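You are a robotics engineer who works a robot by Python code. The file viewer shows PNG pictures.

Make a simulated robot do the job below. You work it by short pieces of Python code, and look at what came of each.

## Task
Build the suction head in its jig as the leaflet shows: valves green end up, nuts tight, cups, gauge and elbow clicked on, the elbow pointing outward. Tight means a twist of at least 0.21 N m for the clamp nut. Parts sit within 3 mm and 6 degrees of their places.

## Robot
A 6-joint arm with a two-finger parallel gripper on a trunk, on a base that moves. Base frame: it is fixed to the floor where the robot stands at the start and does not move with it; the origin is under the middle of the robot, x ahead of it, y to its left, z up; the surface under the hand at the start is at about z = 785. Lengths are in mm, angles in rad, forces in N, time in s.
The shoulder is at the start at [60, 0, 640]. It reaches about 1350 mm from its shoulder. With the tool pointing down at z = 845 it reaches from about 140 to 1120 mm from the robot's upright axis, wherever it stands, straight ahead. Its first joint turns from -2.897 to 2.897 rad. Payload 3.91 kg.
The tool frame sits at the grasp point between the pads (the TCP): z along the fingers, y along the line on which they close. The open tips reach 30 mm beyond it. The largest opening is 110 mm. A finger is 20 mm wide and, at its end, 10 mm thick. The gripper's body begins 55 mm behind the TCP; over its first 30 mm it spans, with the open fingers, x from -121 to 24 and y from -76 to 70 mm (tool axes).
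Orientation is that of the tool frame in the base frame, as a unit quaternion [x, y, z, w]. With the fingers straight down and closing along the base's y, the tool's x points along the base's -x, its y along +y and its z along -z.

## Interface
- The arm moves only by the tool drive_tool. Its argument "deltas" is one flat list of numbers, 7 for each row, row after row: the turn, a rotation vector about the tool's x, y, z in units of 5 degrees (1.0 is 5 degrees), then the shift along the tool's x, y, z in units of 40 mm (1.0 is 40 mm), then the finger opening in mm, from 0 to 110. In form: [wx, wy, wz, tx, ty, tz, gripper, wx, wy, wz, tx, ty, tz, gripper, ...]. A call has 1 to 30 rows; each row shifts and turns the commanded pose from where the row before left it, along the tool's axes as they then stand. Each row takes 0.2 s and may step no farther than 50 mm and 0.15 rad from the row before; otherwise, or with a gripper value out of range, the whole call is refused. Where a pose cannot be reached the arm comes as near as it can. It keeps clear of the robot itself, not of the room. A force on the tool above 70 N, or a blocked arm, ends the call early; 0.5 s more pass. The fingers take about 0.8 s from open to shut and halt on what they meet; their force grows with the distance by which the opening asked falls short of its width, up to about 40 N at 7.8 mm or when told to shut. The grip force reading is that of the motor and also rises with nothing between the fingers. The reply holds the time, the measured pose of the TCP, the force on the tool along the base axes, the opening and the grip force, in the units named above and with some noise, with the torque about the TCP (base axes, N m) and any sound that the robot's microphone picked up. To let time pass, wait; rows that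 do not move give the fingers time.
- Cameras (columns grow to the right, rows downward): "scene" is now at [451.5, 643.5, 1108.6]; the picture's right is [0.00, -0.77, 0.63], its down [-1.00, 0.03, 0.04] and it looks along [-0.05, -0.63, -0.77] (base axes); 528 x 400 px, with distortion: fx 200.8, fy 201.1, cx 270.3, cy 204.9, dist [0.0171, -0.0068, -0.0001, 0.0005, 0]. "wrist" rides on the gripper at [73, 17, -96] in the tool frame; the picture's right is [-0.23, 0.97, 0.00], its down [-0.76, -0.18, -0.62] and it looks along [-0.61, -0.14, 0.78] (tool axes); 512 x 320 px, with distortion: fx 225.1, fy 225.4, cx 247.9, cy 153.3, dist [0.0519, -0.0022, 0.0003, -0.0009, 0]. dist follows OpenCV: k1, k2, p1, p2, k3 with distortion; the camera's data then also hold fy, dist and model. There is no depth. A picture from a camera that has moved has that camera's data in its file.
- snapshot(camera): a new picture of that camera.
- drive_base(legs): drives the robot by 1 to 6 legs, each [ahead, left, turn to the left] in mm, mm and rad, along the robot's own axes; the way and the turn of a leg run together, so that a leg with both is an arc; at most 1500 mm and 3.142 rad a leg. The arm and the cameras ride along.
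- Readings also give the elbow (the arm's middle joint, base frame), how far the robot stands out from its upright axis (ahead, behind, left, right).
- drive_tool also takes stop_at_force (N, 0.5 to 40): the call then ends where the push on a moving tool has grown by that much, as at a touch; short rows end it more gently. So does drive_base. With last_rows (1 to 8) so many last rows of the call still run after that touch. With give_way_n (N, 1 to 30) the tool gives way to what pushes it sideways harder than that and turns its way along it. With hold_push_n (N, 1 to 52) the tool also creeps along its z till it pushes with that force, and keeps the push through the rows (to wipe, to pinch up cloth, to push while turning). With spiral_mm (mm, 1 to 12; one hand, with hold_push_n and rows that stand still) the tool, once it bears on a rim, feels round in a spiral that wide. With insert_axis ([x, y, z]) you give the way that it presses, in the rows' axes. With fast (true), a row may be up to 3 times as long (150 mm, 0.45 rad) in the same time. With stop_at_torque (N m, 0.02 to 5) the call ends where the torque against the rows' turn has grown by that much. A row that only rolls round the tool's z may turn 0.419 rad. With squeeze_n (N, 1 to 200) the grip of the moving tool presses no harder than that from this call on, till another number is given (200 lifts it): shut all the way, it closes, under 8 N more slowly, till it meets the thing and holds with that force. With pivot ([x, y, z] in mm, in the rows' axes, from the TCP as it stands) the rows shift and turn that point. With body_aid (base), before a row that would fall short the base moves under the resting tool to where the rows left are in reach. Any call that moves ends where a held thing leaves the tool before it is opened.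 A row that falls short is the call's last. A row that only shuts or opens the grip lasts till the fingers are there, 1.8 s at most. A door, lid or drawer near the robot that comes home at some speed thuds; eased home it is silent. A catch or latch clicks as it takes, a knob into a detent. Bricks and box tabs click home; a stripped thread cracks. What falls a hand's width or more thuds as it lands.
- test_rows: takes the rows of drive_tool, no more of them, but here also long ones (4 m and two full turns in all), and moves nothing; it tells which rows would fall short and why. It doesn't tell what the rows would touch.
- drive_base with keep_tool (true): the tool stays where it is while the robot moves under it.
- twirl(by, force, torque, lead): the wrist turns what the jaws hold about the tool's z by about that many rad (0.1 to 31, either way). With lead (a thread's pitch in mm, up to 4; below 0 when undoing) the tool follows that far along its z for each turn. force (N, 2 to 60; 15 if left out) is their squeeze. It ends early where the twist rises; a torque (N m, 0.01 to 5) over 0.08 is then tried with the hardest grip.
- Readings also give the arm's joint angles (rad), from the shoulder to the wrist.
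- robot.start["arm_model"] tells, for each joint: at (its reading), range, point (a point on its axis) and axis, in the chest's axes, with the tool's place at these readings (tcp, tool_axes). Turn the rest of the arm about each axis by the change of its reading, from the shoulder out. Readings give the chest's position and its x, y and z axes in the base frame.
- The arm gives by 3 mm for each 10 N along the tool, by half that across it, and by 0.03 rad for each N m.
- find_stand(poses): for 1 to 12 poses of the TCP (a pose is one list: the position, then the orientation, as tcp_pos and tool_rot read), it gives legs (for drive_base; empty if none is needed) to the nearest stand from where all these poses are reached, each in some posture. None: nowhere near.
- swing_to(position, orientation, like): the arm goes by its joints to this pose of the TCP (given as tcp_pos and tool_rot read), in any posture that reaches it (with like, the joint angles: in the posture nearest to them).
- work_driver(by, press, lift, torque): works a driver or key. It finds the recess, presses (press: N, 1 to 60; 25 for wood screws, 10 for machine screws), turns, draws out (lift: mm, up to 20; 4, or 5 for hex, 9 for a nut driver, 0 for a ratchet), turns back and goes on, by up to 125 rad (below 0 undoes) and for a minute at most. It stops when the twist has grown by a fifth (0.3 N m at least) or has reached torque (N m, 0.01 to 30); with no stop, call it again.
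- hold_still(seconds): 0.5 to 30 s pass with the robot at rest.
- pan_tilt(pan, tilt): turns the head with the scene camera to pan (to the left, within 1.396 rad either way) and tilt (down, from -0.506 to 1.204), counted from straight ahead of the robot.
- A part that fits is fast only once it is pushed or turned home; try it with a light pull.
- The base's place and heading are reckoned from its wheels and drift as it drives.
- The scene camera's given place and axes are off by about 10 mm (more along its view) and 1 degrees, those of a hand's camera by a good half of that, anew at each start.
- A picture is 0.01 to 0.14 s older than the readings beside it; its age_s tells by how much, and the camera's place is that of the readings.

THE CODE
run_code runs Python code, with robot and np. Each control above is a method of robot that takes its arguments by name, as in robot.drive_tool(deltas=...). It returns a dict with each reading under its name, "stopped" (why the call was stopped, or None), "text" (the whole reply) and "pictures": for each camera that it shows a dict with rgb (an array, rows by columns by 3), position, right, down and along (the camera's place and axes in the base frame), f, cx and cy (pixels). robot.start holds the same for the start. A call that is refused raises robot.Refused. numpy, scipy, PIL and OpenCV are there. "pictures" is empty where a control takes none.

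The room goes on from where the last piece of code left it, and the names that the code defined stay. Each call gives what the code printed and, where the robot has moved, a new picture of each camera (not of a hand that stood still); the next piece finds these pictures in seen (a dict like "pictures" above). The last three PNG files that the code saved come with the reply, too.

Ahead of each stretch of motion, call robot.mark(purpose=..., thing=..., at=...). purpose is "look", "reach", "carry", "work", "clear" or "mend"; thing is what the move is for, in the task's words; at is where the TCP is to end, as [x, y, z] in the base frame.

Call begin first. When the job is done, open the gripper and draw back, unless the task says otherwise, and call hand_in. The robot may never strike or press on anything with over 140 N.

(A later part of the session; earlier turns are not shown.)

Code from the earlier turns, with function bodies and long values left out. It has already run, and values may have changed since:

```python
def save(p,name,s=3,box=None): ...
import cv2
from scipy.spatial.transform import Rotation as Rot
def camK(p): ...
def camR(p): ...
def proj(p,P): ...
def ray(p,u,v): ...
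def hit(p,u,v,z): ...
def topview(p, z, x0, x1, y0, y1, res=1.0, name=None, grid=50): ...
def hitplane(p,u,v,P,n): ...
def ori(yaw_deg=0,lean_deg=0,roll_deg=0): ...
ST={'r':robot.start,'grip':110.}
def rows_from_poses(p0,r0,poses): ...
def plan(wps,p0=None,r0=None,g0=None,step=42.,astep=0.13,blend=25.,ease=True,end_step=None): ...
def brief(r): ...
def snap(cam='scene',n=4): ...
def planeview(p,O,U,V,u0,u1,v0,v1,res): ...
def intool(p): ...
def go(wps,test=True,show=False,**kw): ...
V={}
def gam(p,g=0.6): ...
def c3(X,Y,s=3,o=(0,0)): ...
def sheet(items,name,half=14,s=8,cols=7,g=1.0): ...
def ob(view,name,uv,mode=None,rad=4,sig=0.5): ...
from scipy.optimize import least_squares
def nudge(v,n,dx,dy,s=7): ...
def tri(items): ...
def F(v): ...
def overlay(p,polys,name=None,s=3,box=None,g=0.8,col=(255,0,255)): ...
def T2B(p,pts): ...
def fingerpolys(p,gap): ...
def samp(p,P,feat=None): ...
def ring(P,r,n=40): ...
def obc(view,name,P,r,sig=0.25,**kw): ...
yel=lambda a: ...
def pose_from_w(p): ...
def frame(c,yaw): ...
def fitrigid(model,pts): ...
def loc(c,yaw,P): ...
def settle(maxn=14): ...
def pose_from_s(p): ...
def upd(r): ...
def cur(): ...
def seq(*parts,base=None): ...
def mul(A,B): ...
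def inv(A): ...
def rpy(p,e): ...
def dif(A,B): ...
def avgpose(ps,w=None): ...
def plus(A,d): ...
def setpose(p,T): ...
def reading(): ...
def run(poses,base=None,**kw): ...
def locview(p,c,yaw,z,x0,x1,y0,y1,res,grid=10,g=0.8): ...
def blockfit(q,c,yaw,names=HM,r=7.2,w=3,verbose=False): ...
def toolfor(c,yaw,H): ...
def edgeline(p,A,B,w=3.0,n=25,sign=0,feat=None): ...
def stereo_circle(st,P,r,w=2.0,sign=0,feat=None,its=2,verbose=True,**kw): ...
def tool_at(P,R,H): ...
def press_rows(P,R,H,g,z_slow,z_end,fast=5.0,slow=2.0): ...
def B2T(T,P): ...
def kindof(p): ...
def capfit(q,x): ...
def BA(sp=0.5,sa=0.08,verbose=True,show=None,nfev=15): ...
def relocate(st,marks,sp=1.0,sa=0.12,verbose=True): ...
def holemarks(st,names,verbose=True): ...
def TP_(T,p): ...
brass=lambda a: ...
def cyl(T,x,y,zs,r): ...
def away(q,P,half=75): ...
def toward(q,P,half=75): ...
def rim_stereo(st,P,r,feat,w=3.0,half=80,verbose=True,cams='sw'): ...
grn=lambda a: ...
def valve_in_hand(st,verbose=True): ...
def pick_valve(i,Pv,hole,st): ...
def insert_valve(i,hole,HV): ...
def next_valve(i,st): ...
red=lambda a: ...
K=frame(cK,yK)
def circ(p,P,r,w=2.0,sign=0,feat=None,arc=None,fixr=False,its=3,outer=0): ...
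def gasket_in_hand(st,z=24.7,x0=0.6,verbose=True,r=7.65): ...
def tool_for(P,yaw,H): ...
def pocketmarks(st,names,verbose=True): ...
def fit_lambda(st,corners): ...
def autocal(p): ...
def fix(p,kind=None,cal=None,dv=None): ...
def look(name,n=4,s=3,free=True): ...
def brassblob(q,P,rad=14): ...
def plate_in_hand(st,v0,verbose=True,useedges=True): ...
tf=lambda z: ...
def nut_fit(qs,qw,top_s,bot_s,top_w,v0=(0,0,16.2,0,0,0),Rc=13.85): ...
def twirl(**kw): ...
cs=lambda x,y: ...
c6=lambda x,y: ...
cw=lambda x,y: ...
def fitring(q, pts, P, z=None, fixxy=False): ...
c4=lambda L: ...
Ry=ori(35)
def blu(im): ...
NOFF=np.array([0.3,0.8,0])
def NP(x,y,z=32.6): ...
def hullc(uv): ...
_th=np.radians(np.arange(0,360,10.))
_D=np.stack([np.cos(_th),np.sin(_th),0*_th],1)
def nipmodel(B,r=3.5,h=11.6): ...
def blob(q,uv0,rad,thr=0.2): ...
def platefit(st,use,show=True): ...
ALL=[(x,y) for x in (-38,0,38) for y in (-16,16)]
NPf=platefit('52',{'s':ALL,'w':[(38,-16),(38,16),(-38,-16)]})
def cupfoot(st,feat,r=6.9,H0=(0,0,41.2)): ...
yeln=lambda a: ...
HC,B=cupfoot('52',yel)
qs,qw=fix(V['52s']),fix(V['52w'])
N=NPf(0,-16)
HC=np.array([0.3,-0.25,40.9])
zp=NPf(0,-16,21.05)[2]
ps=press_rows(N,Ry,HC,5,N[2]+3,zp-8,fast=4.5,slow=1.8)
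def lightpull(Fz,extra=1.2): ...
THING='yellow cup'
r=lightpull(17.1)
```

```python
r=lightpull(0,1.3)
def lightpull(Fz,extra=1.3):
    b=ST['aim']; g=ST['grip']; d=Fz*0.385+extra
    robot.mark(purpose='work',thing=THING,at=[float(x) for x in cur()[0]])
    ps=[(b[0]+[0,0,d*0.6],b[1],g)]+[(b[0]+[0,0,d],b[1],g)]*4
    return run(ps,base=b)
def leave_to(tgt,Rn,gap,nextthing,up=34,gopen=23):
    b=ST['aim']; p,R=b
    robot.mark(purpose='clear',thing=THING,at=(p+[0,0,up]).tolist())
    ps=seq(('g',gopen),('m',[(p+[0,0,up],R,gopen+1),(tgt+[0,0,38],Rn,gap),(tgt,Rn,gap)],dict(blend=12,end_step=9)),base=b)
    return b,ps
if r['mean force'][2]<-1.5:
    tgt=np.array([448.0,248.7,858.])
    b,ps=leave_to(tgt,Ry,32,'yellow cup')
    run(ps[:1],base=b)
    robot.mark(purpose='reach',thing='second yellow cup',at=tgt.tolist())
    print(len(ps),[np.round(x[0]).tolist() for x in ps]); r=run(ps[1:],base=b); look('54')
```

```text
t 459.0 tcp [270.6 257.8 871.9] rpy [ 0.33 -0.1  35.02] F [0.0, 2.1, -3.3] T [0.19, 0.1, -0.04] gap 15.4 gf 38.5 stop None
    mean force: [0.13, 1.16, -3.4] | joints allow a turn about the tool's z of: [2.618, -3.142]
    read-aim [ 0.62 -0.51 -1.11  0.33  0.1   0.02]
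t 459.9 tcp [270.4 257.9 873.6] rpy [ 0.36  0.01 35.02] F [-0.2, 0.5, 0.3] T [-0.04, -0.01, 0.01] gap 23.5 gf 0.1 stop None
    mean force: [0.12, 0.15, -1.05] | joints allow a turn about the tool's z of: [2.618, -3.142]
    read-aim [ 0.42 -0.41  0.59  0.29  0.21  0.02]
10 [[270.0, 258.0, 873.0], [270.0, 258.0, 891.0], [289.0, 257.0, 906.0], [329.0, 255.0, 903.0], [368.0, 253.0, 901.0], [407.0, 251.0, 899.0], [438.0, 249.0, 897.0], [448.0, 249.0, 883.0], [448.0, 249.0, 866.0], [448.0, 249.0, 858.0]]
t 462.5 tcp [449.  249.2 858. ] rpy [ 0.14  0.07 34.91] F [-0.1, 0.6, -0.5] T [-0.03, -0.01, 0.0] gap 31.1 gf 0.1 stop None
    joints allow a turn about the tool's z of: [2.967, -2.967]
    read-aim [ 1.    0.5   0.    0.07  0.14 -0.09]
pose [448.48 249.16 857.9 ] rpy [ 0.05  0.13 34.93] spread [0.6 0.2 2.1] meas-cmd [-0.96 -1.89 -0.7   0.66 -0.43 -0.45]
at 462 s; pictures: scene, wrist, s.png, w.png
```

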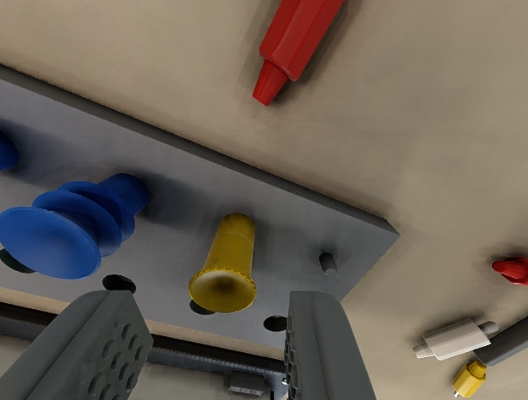

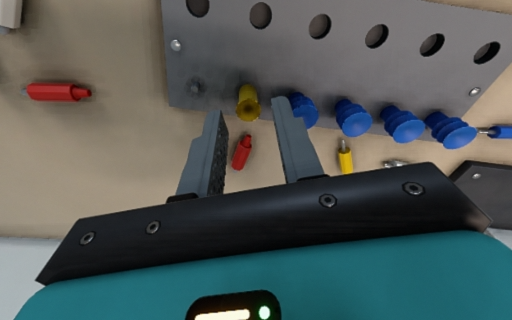

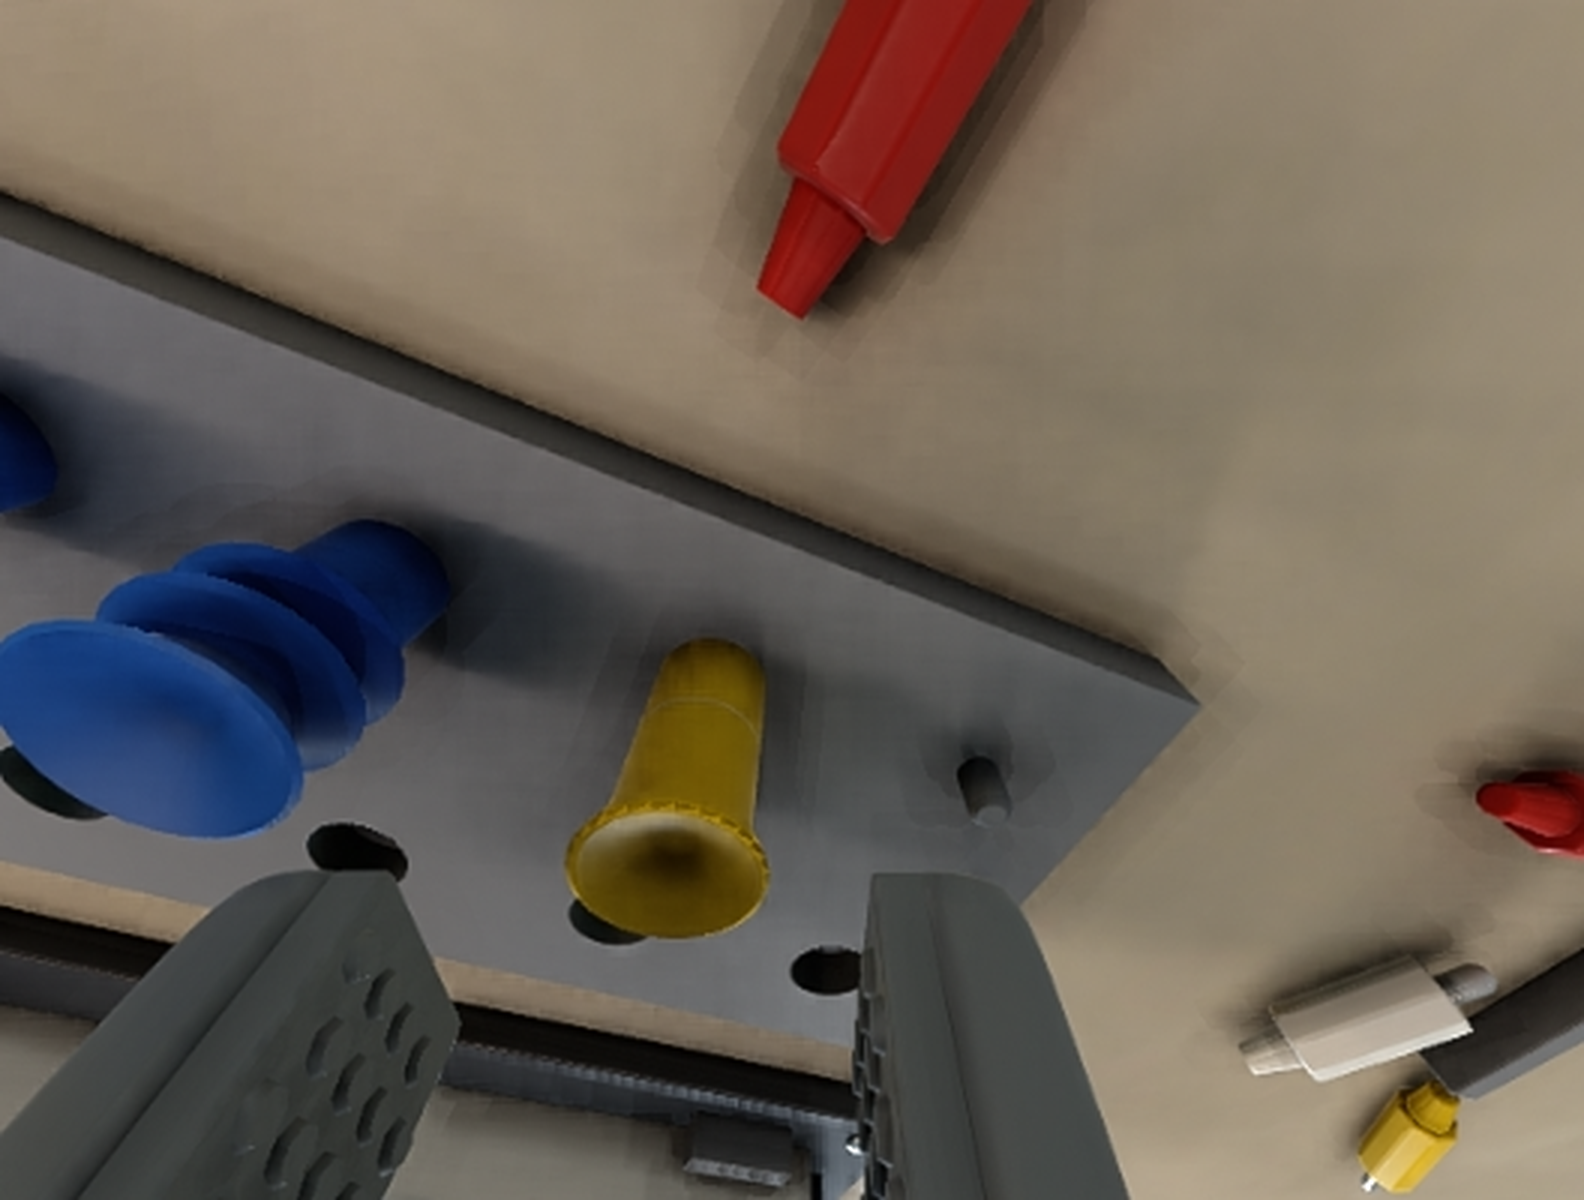

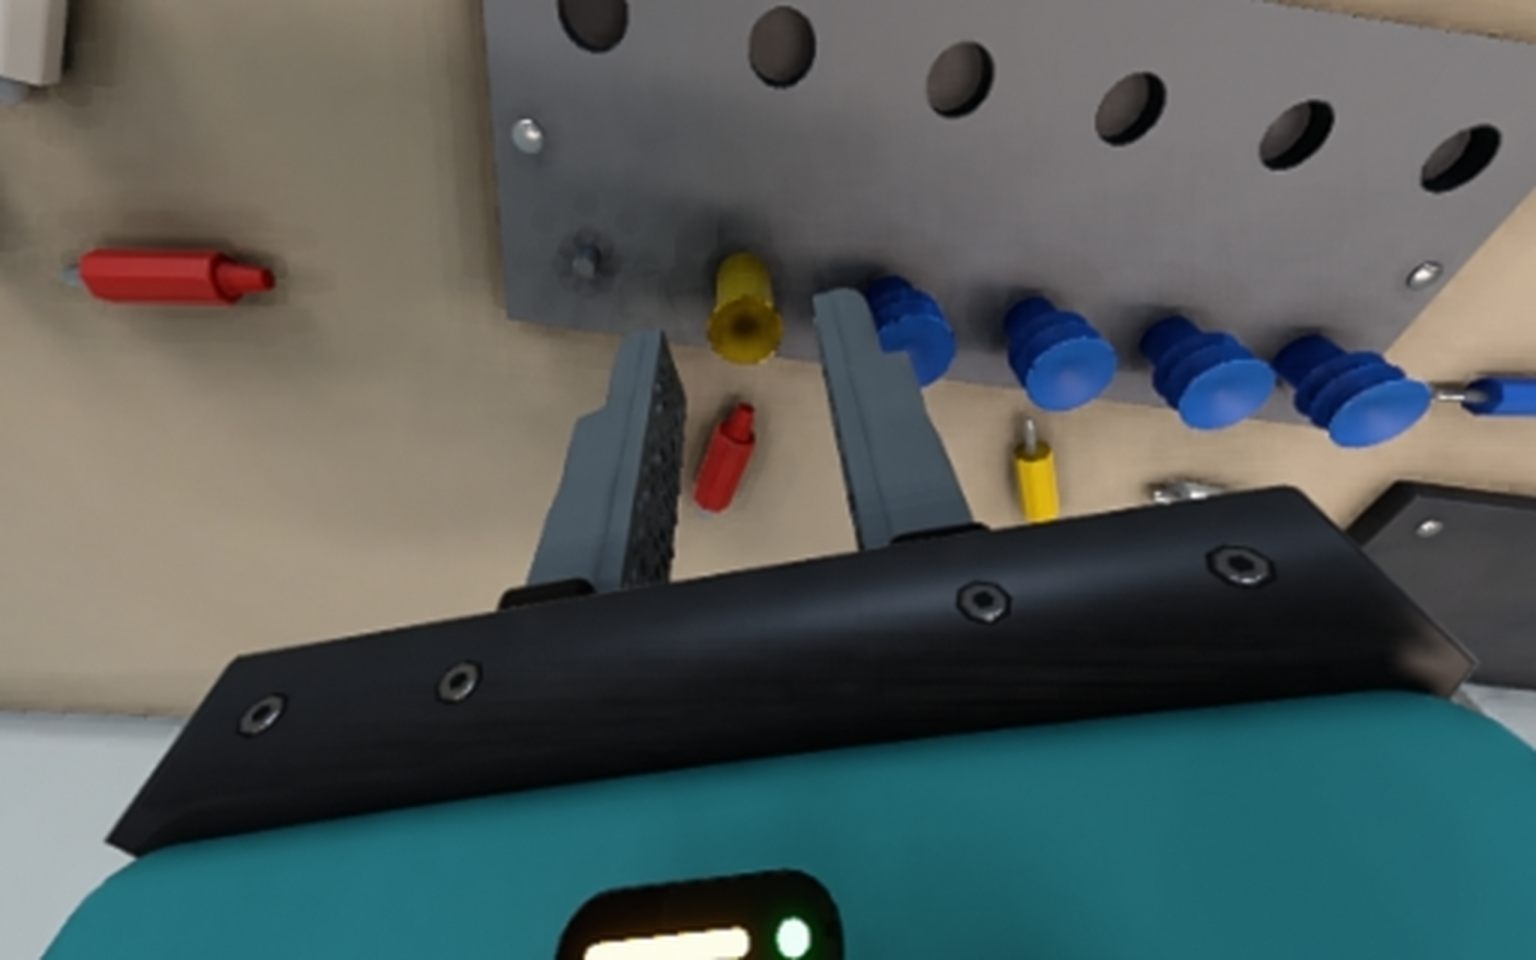

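```python
def pick_cup(st,P0,rad,feat,Rn,xy,gclose,gpre,depth=12,hz=900.,Rp=None):
    P=rim_stereo(st,P0,rad,feat,w=3,half=85)
    assert np.linalg.norm(P-P0)<3.5
    Rp=Rp or Rn
    G=np.r_[P[:2],P[2]+depth]
    robot.mark(purpose='reach',thing=THING,at=G.tolist())
    r=run(seq(('m',[(G,Rp,gpre+7)],dict(step=10,end_step=4)),('g',gpre),('g',5)))
    assert abs(r['finger_gap']-gclose)<3.5, r['finger_gap']
    N=NP(*xy); Hh=np.r_[N[:2],hz]; p,R=cur(); d=p-Hh; d[2]=0; d/=np.linalg.norm(d)
    robot.mark(purpose='carry',thing=THING,at=Hh.tolist())
    return p,R,Hh,d
THING='second yellow cup'
p,R,Hh,d=pick_cup('54',np.array([448.0,248.7,822.8]),9.0,yel,Ry,(0,16),15.4,20)
ps=seq(('m',[(p+[0,0,14],R,5)],dict(step=7,ease=False)),('m',[(p+[0,0,62],Ry,5),(Hh+d*40+[0,0,10],Ry,5),(Hh,Ry,5)],dict(blend=25,end_step=9)))
r=run(ps); look('55')
```

```text
rim [447.32 248.8  822.79] res [0.06, 0.05] miss [ 0.09 -0.18  0.  ]
t 464.5 tcp [447.2 248.1 835.9] rpy [ 0.04 -0.25 34.8 ] F [0.1, 0.7, -0.9] T [-0.03, 0.01, -0.03] gap 15.3 gf 40.5 stop None
    mean force: [-0.49, -0.15, 0.46] | joints allow a turn about the tool's z of: [2.967, -2.967]
    read-aim [-0.12 -0.7   1.11  0.18 -0.18 -0.2 ]
t 467.0 tcp [301.1 265.6 901.2] rpy [ 0.04 -0.25 34.8 ] F [-0.3, -0.2, -0.1] T [-0.03, -0.02, -0.02] gap 15.3 gf 40.1 stop None
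    joints allow a turn about the tool's z of: [2.793, -3.142]
    read-aim [-0.39  0.27  1.2   0.18 -0.18 -0.2 ]
pose [301.54 265.02 900.69] rpy [ 0.03 -0.08 34.94] spread [0.5 1.1 1.3] meas-cmd [-1.9  -1.88 -1.74  0.82 -0.65 -0.6 ]
at 467 s; pictures: scene, wrist, s.png, w.png
```

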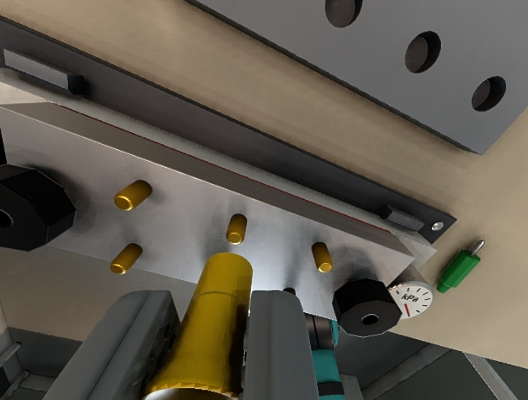

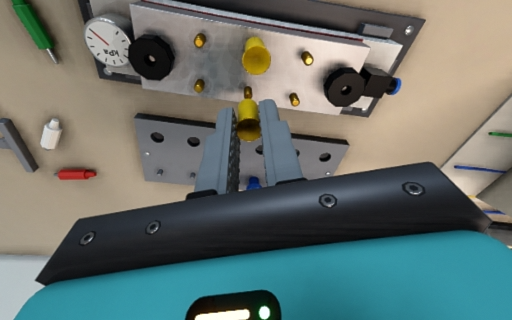

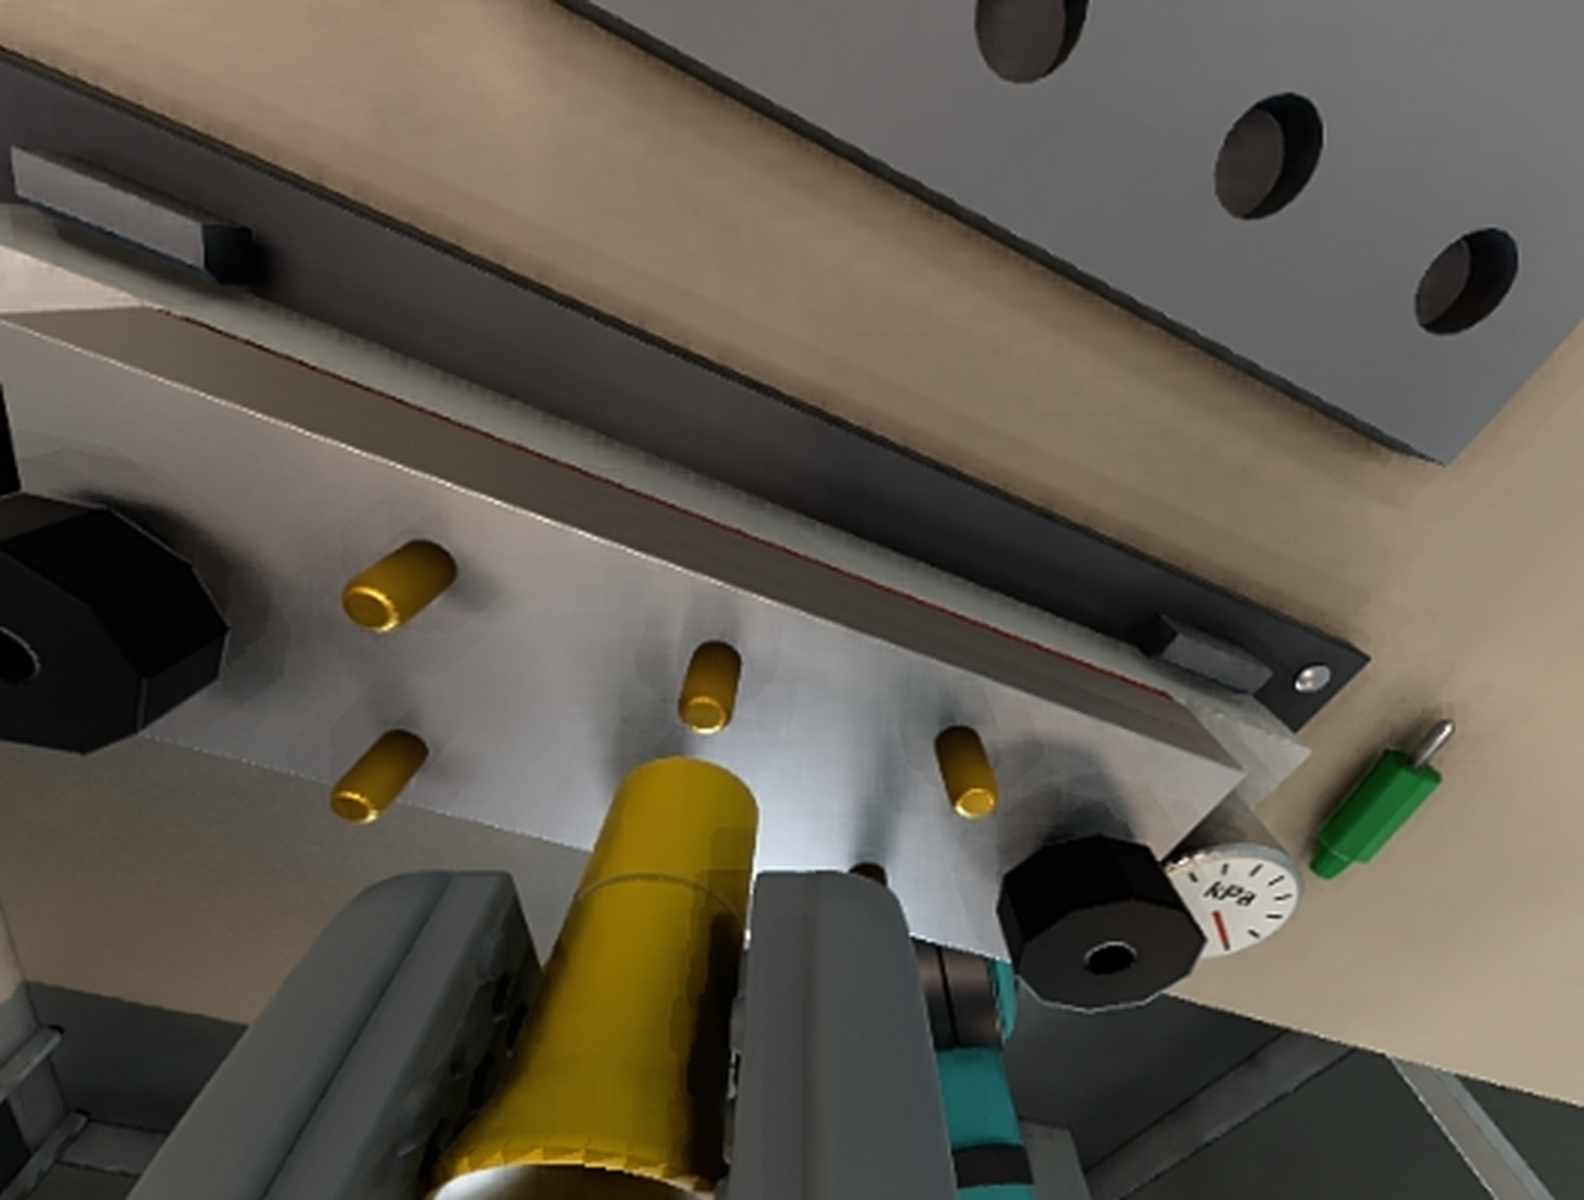

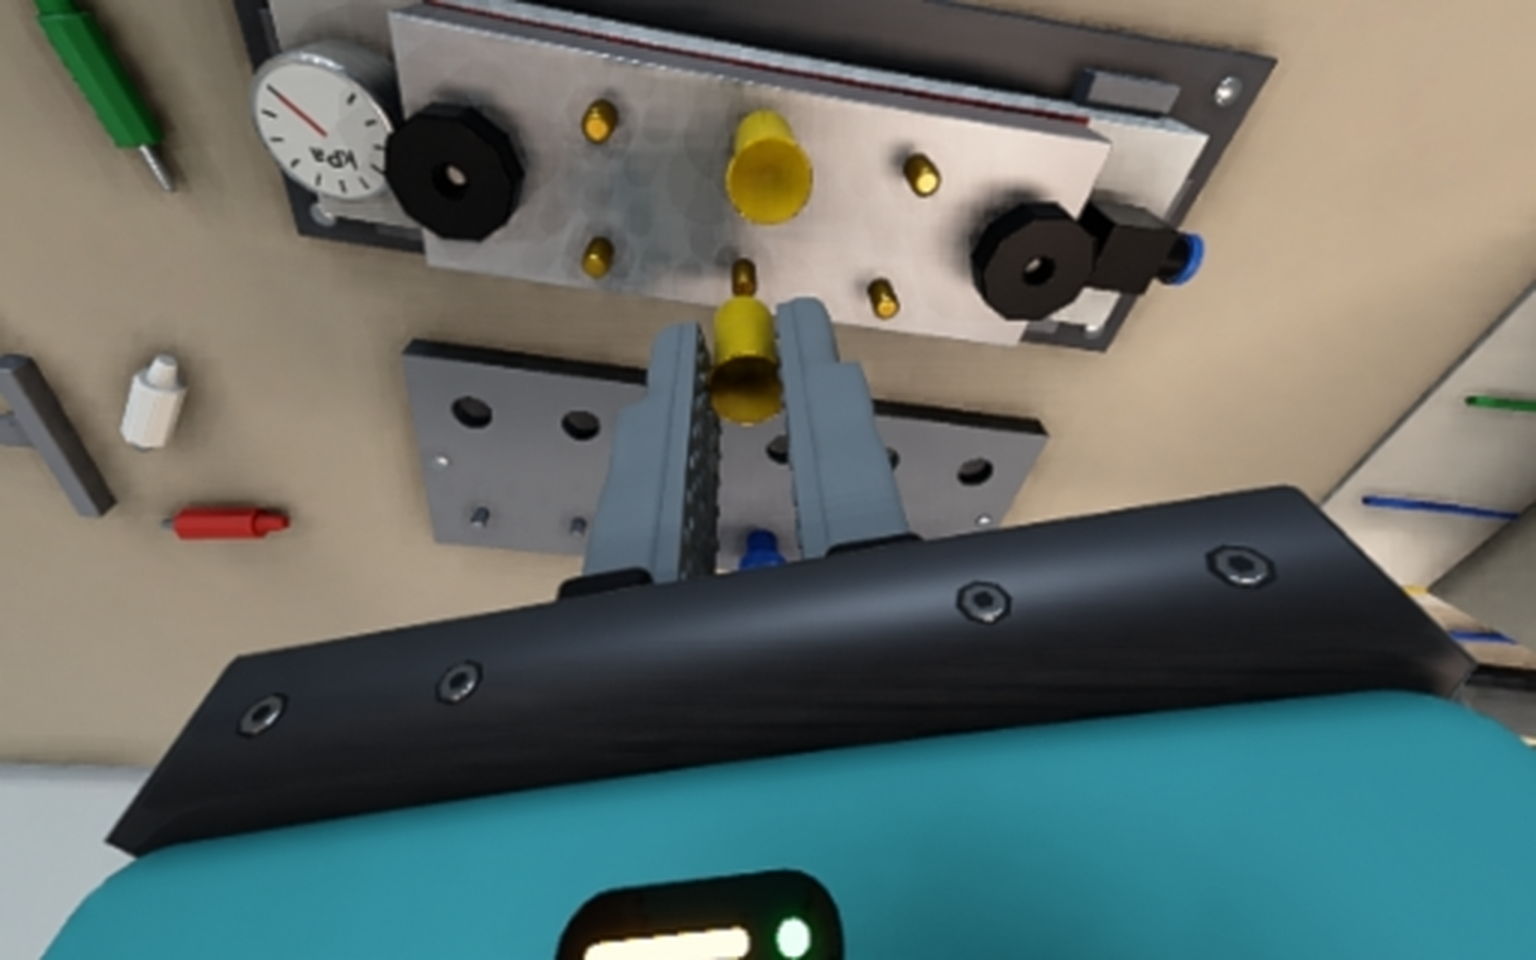

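```python
NPf=platefit('55',{'s':[(-38,16),(-38,-16),(0,16),(38,16)],'w':[(38,-16),(38,16),(-38,-16),(-38,16)]})
HC,B=cupfoot('55',yel); N=NPf(0,16); print(N,B)
qs,qw=fix(V['55s']),fix(V['55w'])
overlay(qs,[ring(B,6.9),ring(B-[0,0,-13.1],7),ring(N,2.3),ring(N-[0,0,11.6],3.5)],'a.png',s=7,box=(175,200,285,330))
overlay(qw,[ring(B,6.9),ring(B+[0,0,29.2],9),ring(N,2.3),ring(N-[0,0,11.6],3.5),ring(NPf(0,-16,21.05),7),ring(NPf(0,-16,21.05+29.2),9)],'b.png',s=8,box=(215,30,295,145))
```

```text
plate [0.47 0.27 1.14 0.29]
   ('s', -38, 16) [-0.07 -0.08] 0.97
   ('s', -38, -16) [ 0.13 -0.14] 0.96
   ('s', 0, 16) [0.02 0.14] 0.92
   ('s', 38, 16) [0.03 0.08] 0.92
   ('w', 38, -16) [ 0.12 -0.02] 0.87
   ('w', 38, 16) [0.16 0.12] 0.79
   ('w', -38, -16) [-0.05 -0.03] 0.81
   ('w', -38, 16) [-0.07 -0.17] 0.82
foot in hand [-0.45 -0.4  40.98] res [0.03, 0.09] miss [-0.01  0.04  0.  ]
[300.99294564 265.1216743  843.7255148 ] [302.17499921 264.9930551  859.71120528]
at 467 s; pictures: a.png, b.png
```

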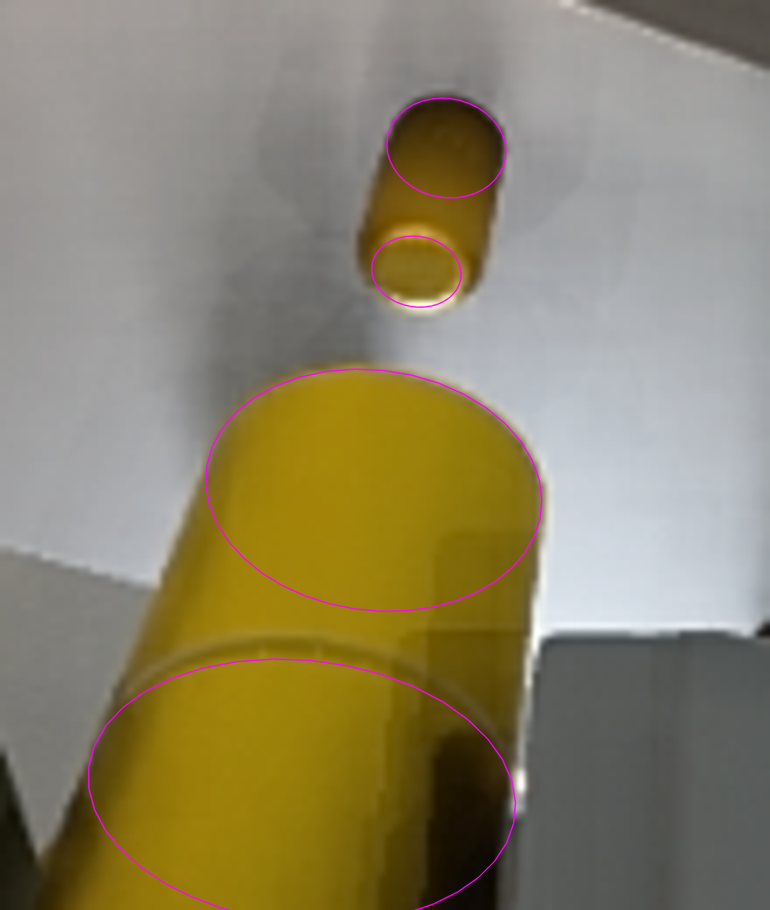

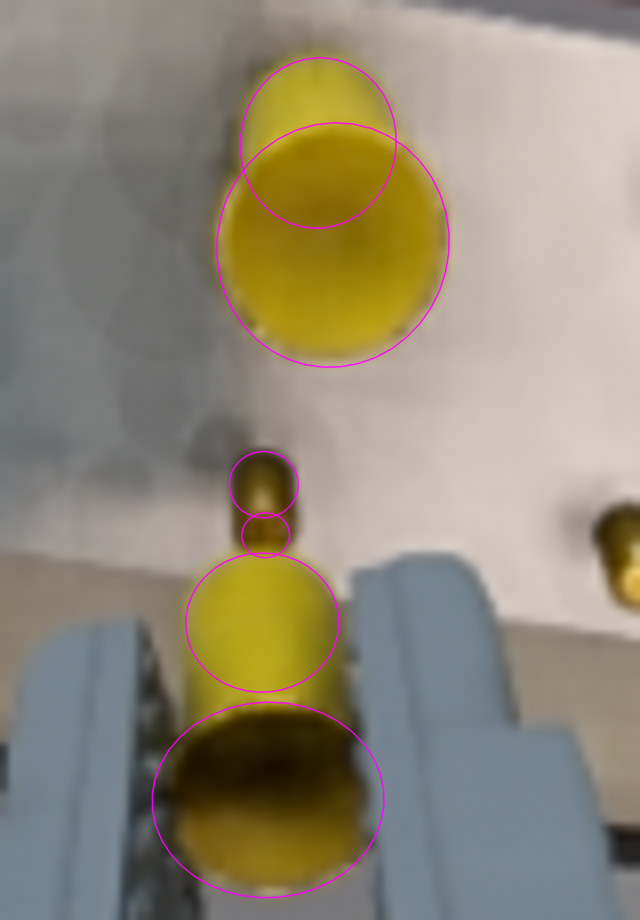

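```python
def press_cup(xy,Rn,HC,over=8):
    N=NPf(*xy); zp=NPf(*xy,21.05)[2]
    robot.mark(purpose='work',thing=THING,at=tool_at([N[0],N[1],zp],Rn,HC).tolist())
    r=run(press_rows(N,Rn,HC,5,N[2]+3,zp-over,fast=4.5,slow=1.8),stop_at_force=26)
    print('foot z',TP_(reading(),HC)[2].round(1),'plate',zp.round(1),'heard',r.get('heard'))
    return r
r=press_cup((0,16),Ry,HC)
if 'snap' in r['text'] and not r['stopped']:
    r=lightpull(r['force'][2])
look('56',free=False,s=0)
```

```text
t 470.5 tcp [301.2 264.4 871.5] rpy [ 0.29 -0.21 34.8 ] F [3.2, -2.0, 18.6] T [0.03, 0.11, 0.01] gap 15.3 gf 39.8 stop None
    joints allow a turn about the tool's z of: [2.793, -3.142] | heard: snap
    read-aim [ 0.8  -0.8   6.4   0.36 -0.01 -0.2 ]
foot z 830.5 plate 832.1 heard snap
t 471.5 tcp [300.8 264.6 871.7] rpy [ 0.26 -0.32 34.8 ] F [1.4, -1.1, -2.9] T [0.09, -0.01, -0.03] gap 15.3 gf 39.7 stop None
    mean force: [1.83, -0.97, -2.26] | joints allow a turn about the tool's z of: [2.793, -3.142]
    read-aim [ 0.4  -0.6  -1.86  0.4  -0.12 -0.2 ]
pose [300.34 264.7  872.4 ] rpy [ 0.2  -0.28 34.86] spread [1.  0.2 1.7]
at 472 s; pictures: scene, wrist
```

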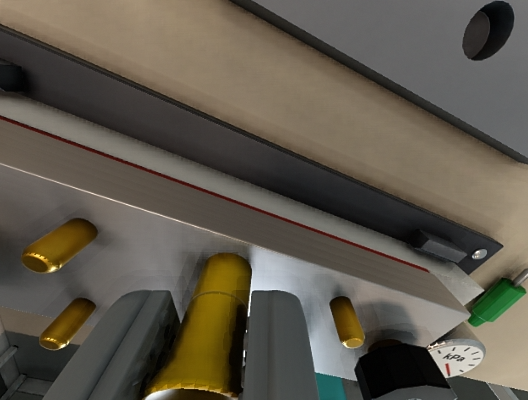

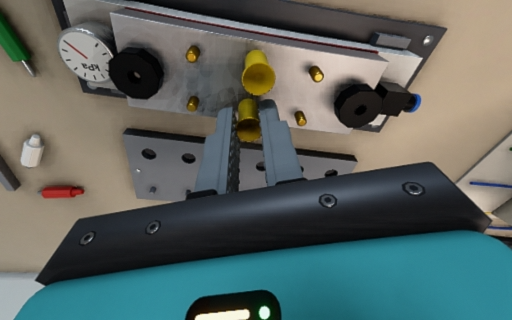

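```python
def go_next(tgt,Rn,gap,nextthing,gopen,up=42):
    b=ST['aim']; p,R=b
    robot.mark(purpose='clear',thing=THING,at=(p+[0,0,up]).tolist())
    ps=seq(('g',gopen),('m',[(p+[0,0,up],R,gopen+1),(tgt+[0,0,42],Rn,gap),(tgt,Rn,gap)],dict(blend=14,end_step=9)),base=b)
    run(ps[:1],base=b)
    robot.mark(purpose='reach',thing=nextthing,at=tgt.tolist())
    print(len(ps),[np.round(x[0]).tolist() for x in ps[:5]]); return run(ps[1:],base=b)
Ra,Rb=ori(48),ori(-22)
r=go_next(np.array([438.5,287.6,858.]),Ra,33,'blue cup',23); look('57')
```

```text
t 472.3 tcp [300.  265.3 874.5] rpy [-0.07  0.14 35.38] F [0.4, 0.7, -0.5] T [0.01, 0.02, 0.0] gap 23.3 gf 0.1 stop None
    mean force: [0.24, -0.35, -0.69] | joints allow a turn about the tool's z of: [2.793, -3.142]
    read-aim [-0.4   0.1   0.94 -0.14  0.07  0.38]
10 [[300.0, 265.0, 874.0], [300.0, 265.0, 889.0], [307.0, 266.0, 914.0], [341.0, 272.0, 911.0], [376.0, 277.0, 907.0]]
t 474.6 tcp [438.5 287.4 858.7] rpy [ 0.26  0.01 48.16] F [-0.3, 0.2, 0.0] T [0.0, 0.02, 0.05] gap 33.3 gf 0.1 stop None
    joints allow a turn about the tool's z of: [3.142, -2.793]
    read-aim [ 0.   -0.2   0.7   0.16  0.2   0.16]
pose [438.06 287.52 857.84] rpy [ 0.12  0.   48.12] spread [0.7 0.9 0.5] meas-cmd [-1.48 -3.03  0.57  0.9  -0.48 -0.39]
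at 475 s; pictures: scene, wrist, s.png, w.png
```

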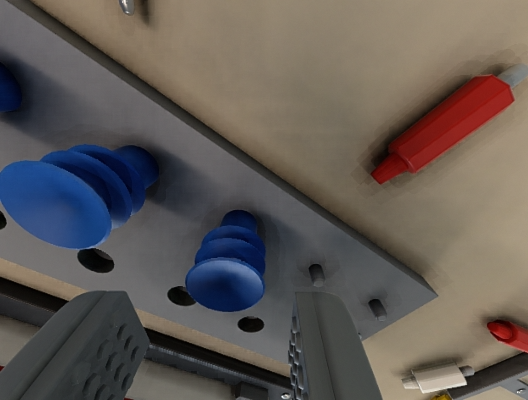

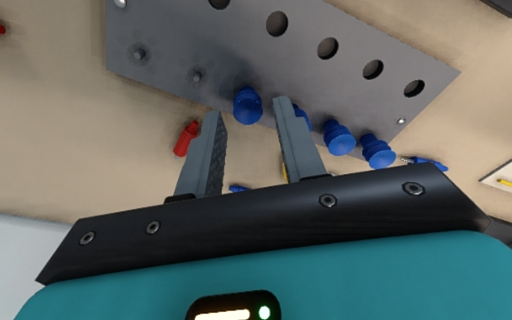

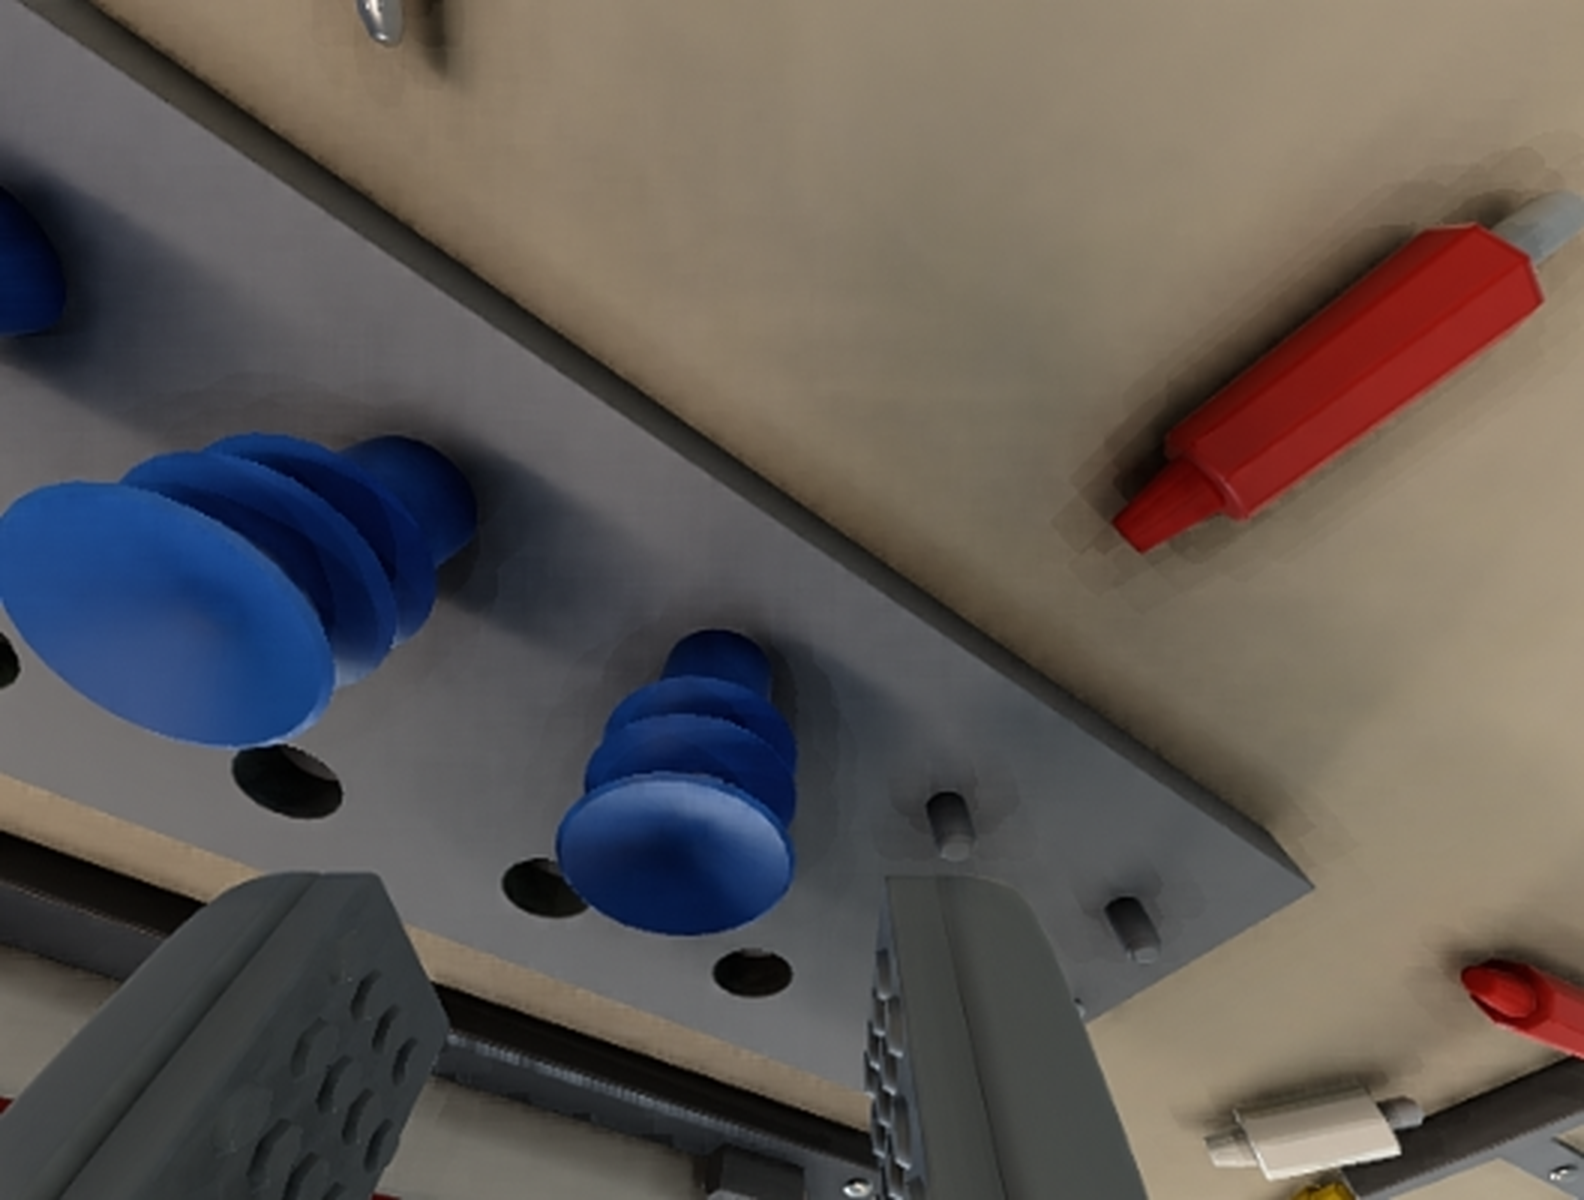

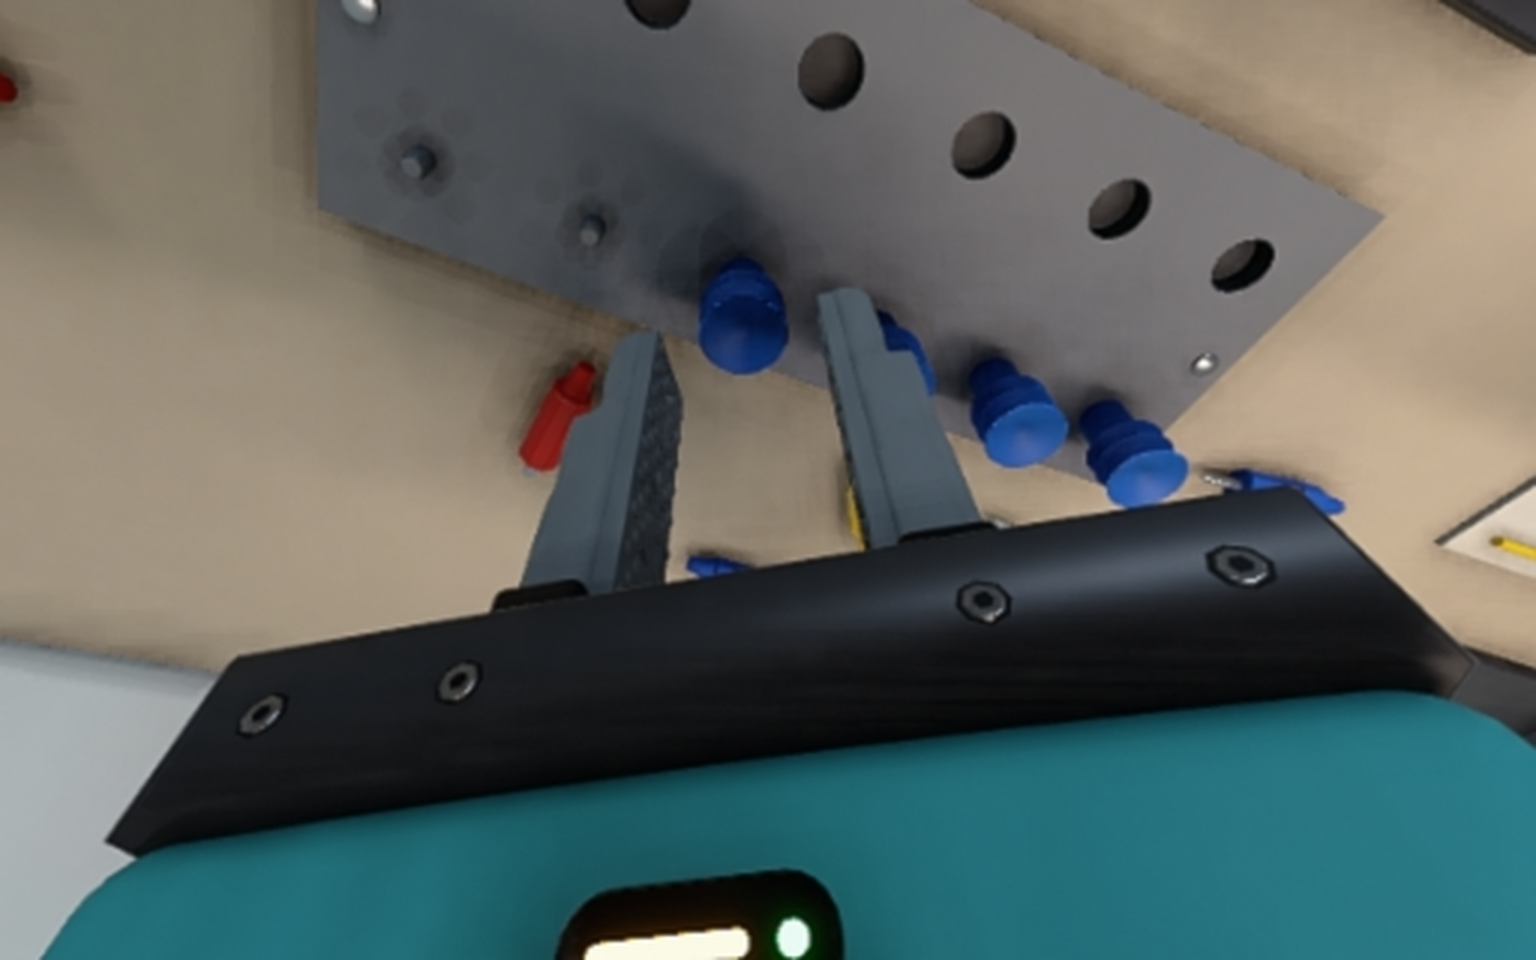

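```python
blu=lambda a:2*a[...,2]-a[...,0]-a[...,1]
THING='blue cup'
p,R,Hh,d=pick_cup('57',np.array([438.5,287.6,822.8]),10.3,blu,Ra,(-38,-16),18.5,23,depth=12.5)
def carry(p,R,Hh,d,Rn):
    return run(seq(('m',[(p+[0,0,14],R,5)],dict(step=7,ease=False)),('m',[(p+[0,0,66],R,5),(Hh+d*40+[0,0,14],Rn,5),(Hh,Rn,5)],dict(blend=25,end_step=9))))
r=carry(p,R,Hh,d,Ra); look('58')
```

```text
rim [438.79 287.63 822.48] res [0.08, 0.03] miss [ 0.08 -0.06  0.  ]
t 476.7 tcp [439.6 287.6 835.8] rpy [-0.21  0.09 48.05] F [1.0, 0.1, -0.3] T [0.0, 0.01, 0.03] gap 18.0 gf 39.7 stop None
    mean force: [0.27, 0.14, 0.34] | joints allow a turn about the tool's z of: [3.142, -2.793]
    read-aim [ 0.81 -0.03  0.82 -0.21 -0.09  0.05]
t 479.5 tcp [262.9 296.3 900.1] rpy [-0.21  0.09 48.05] F [-0.4, -0.4, -0.6] T [0.04, 0.0, -0.02] gap 18.0 gf 39.9 stop None
    joints allow a turn about the tool's z of: [2.793, -3.142]
    read-aim [ 1.16  1.17  0.1  -0.21 -0.09  0.05]
pose [262.25 295.52 900.65] rpy [-0.12  0.06 48.05] spread [1.  0.7 1.2] meas-cmd [-1.14 -1.04 -1.59  0.5  -0.63 -0.33]
at 480 s; pictures: scene, wrist, s.png, w.png
```

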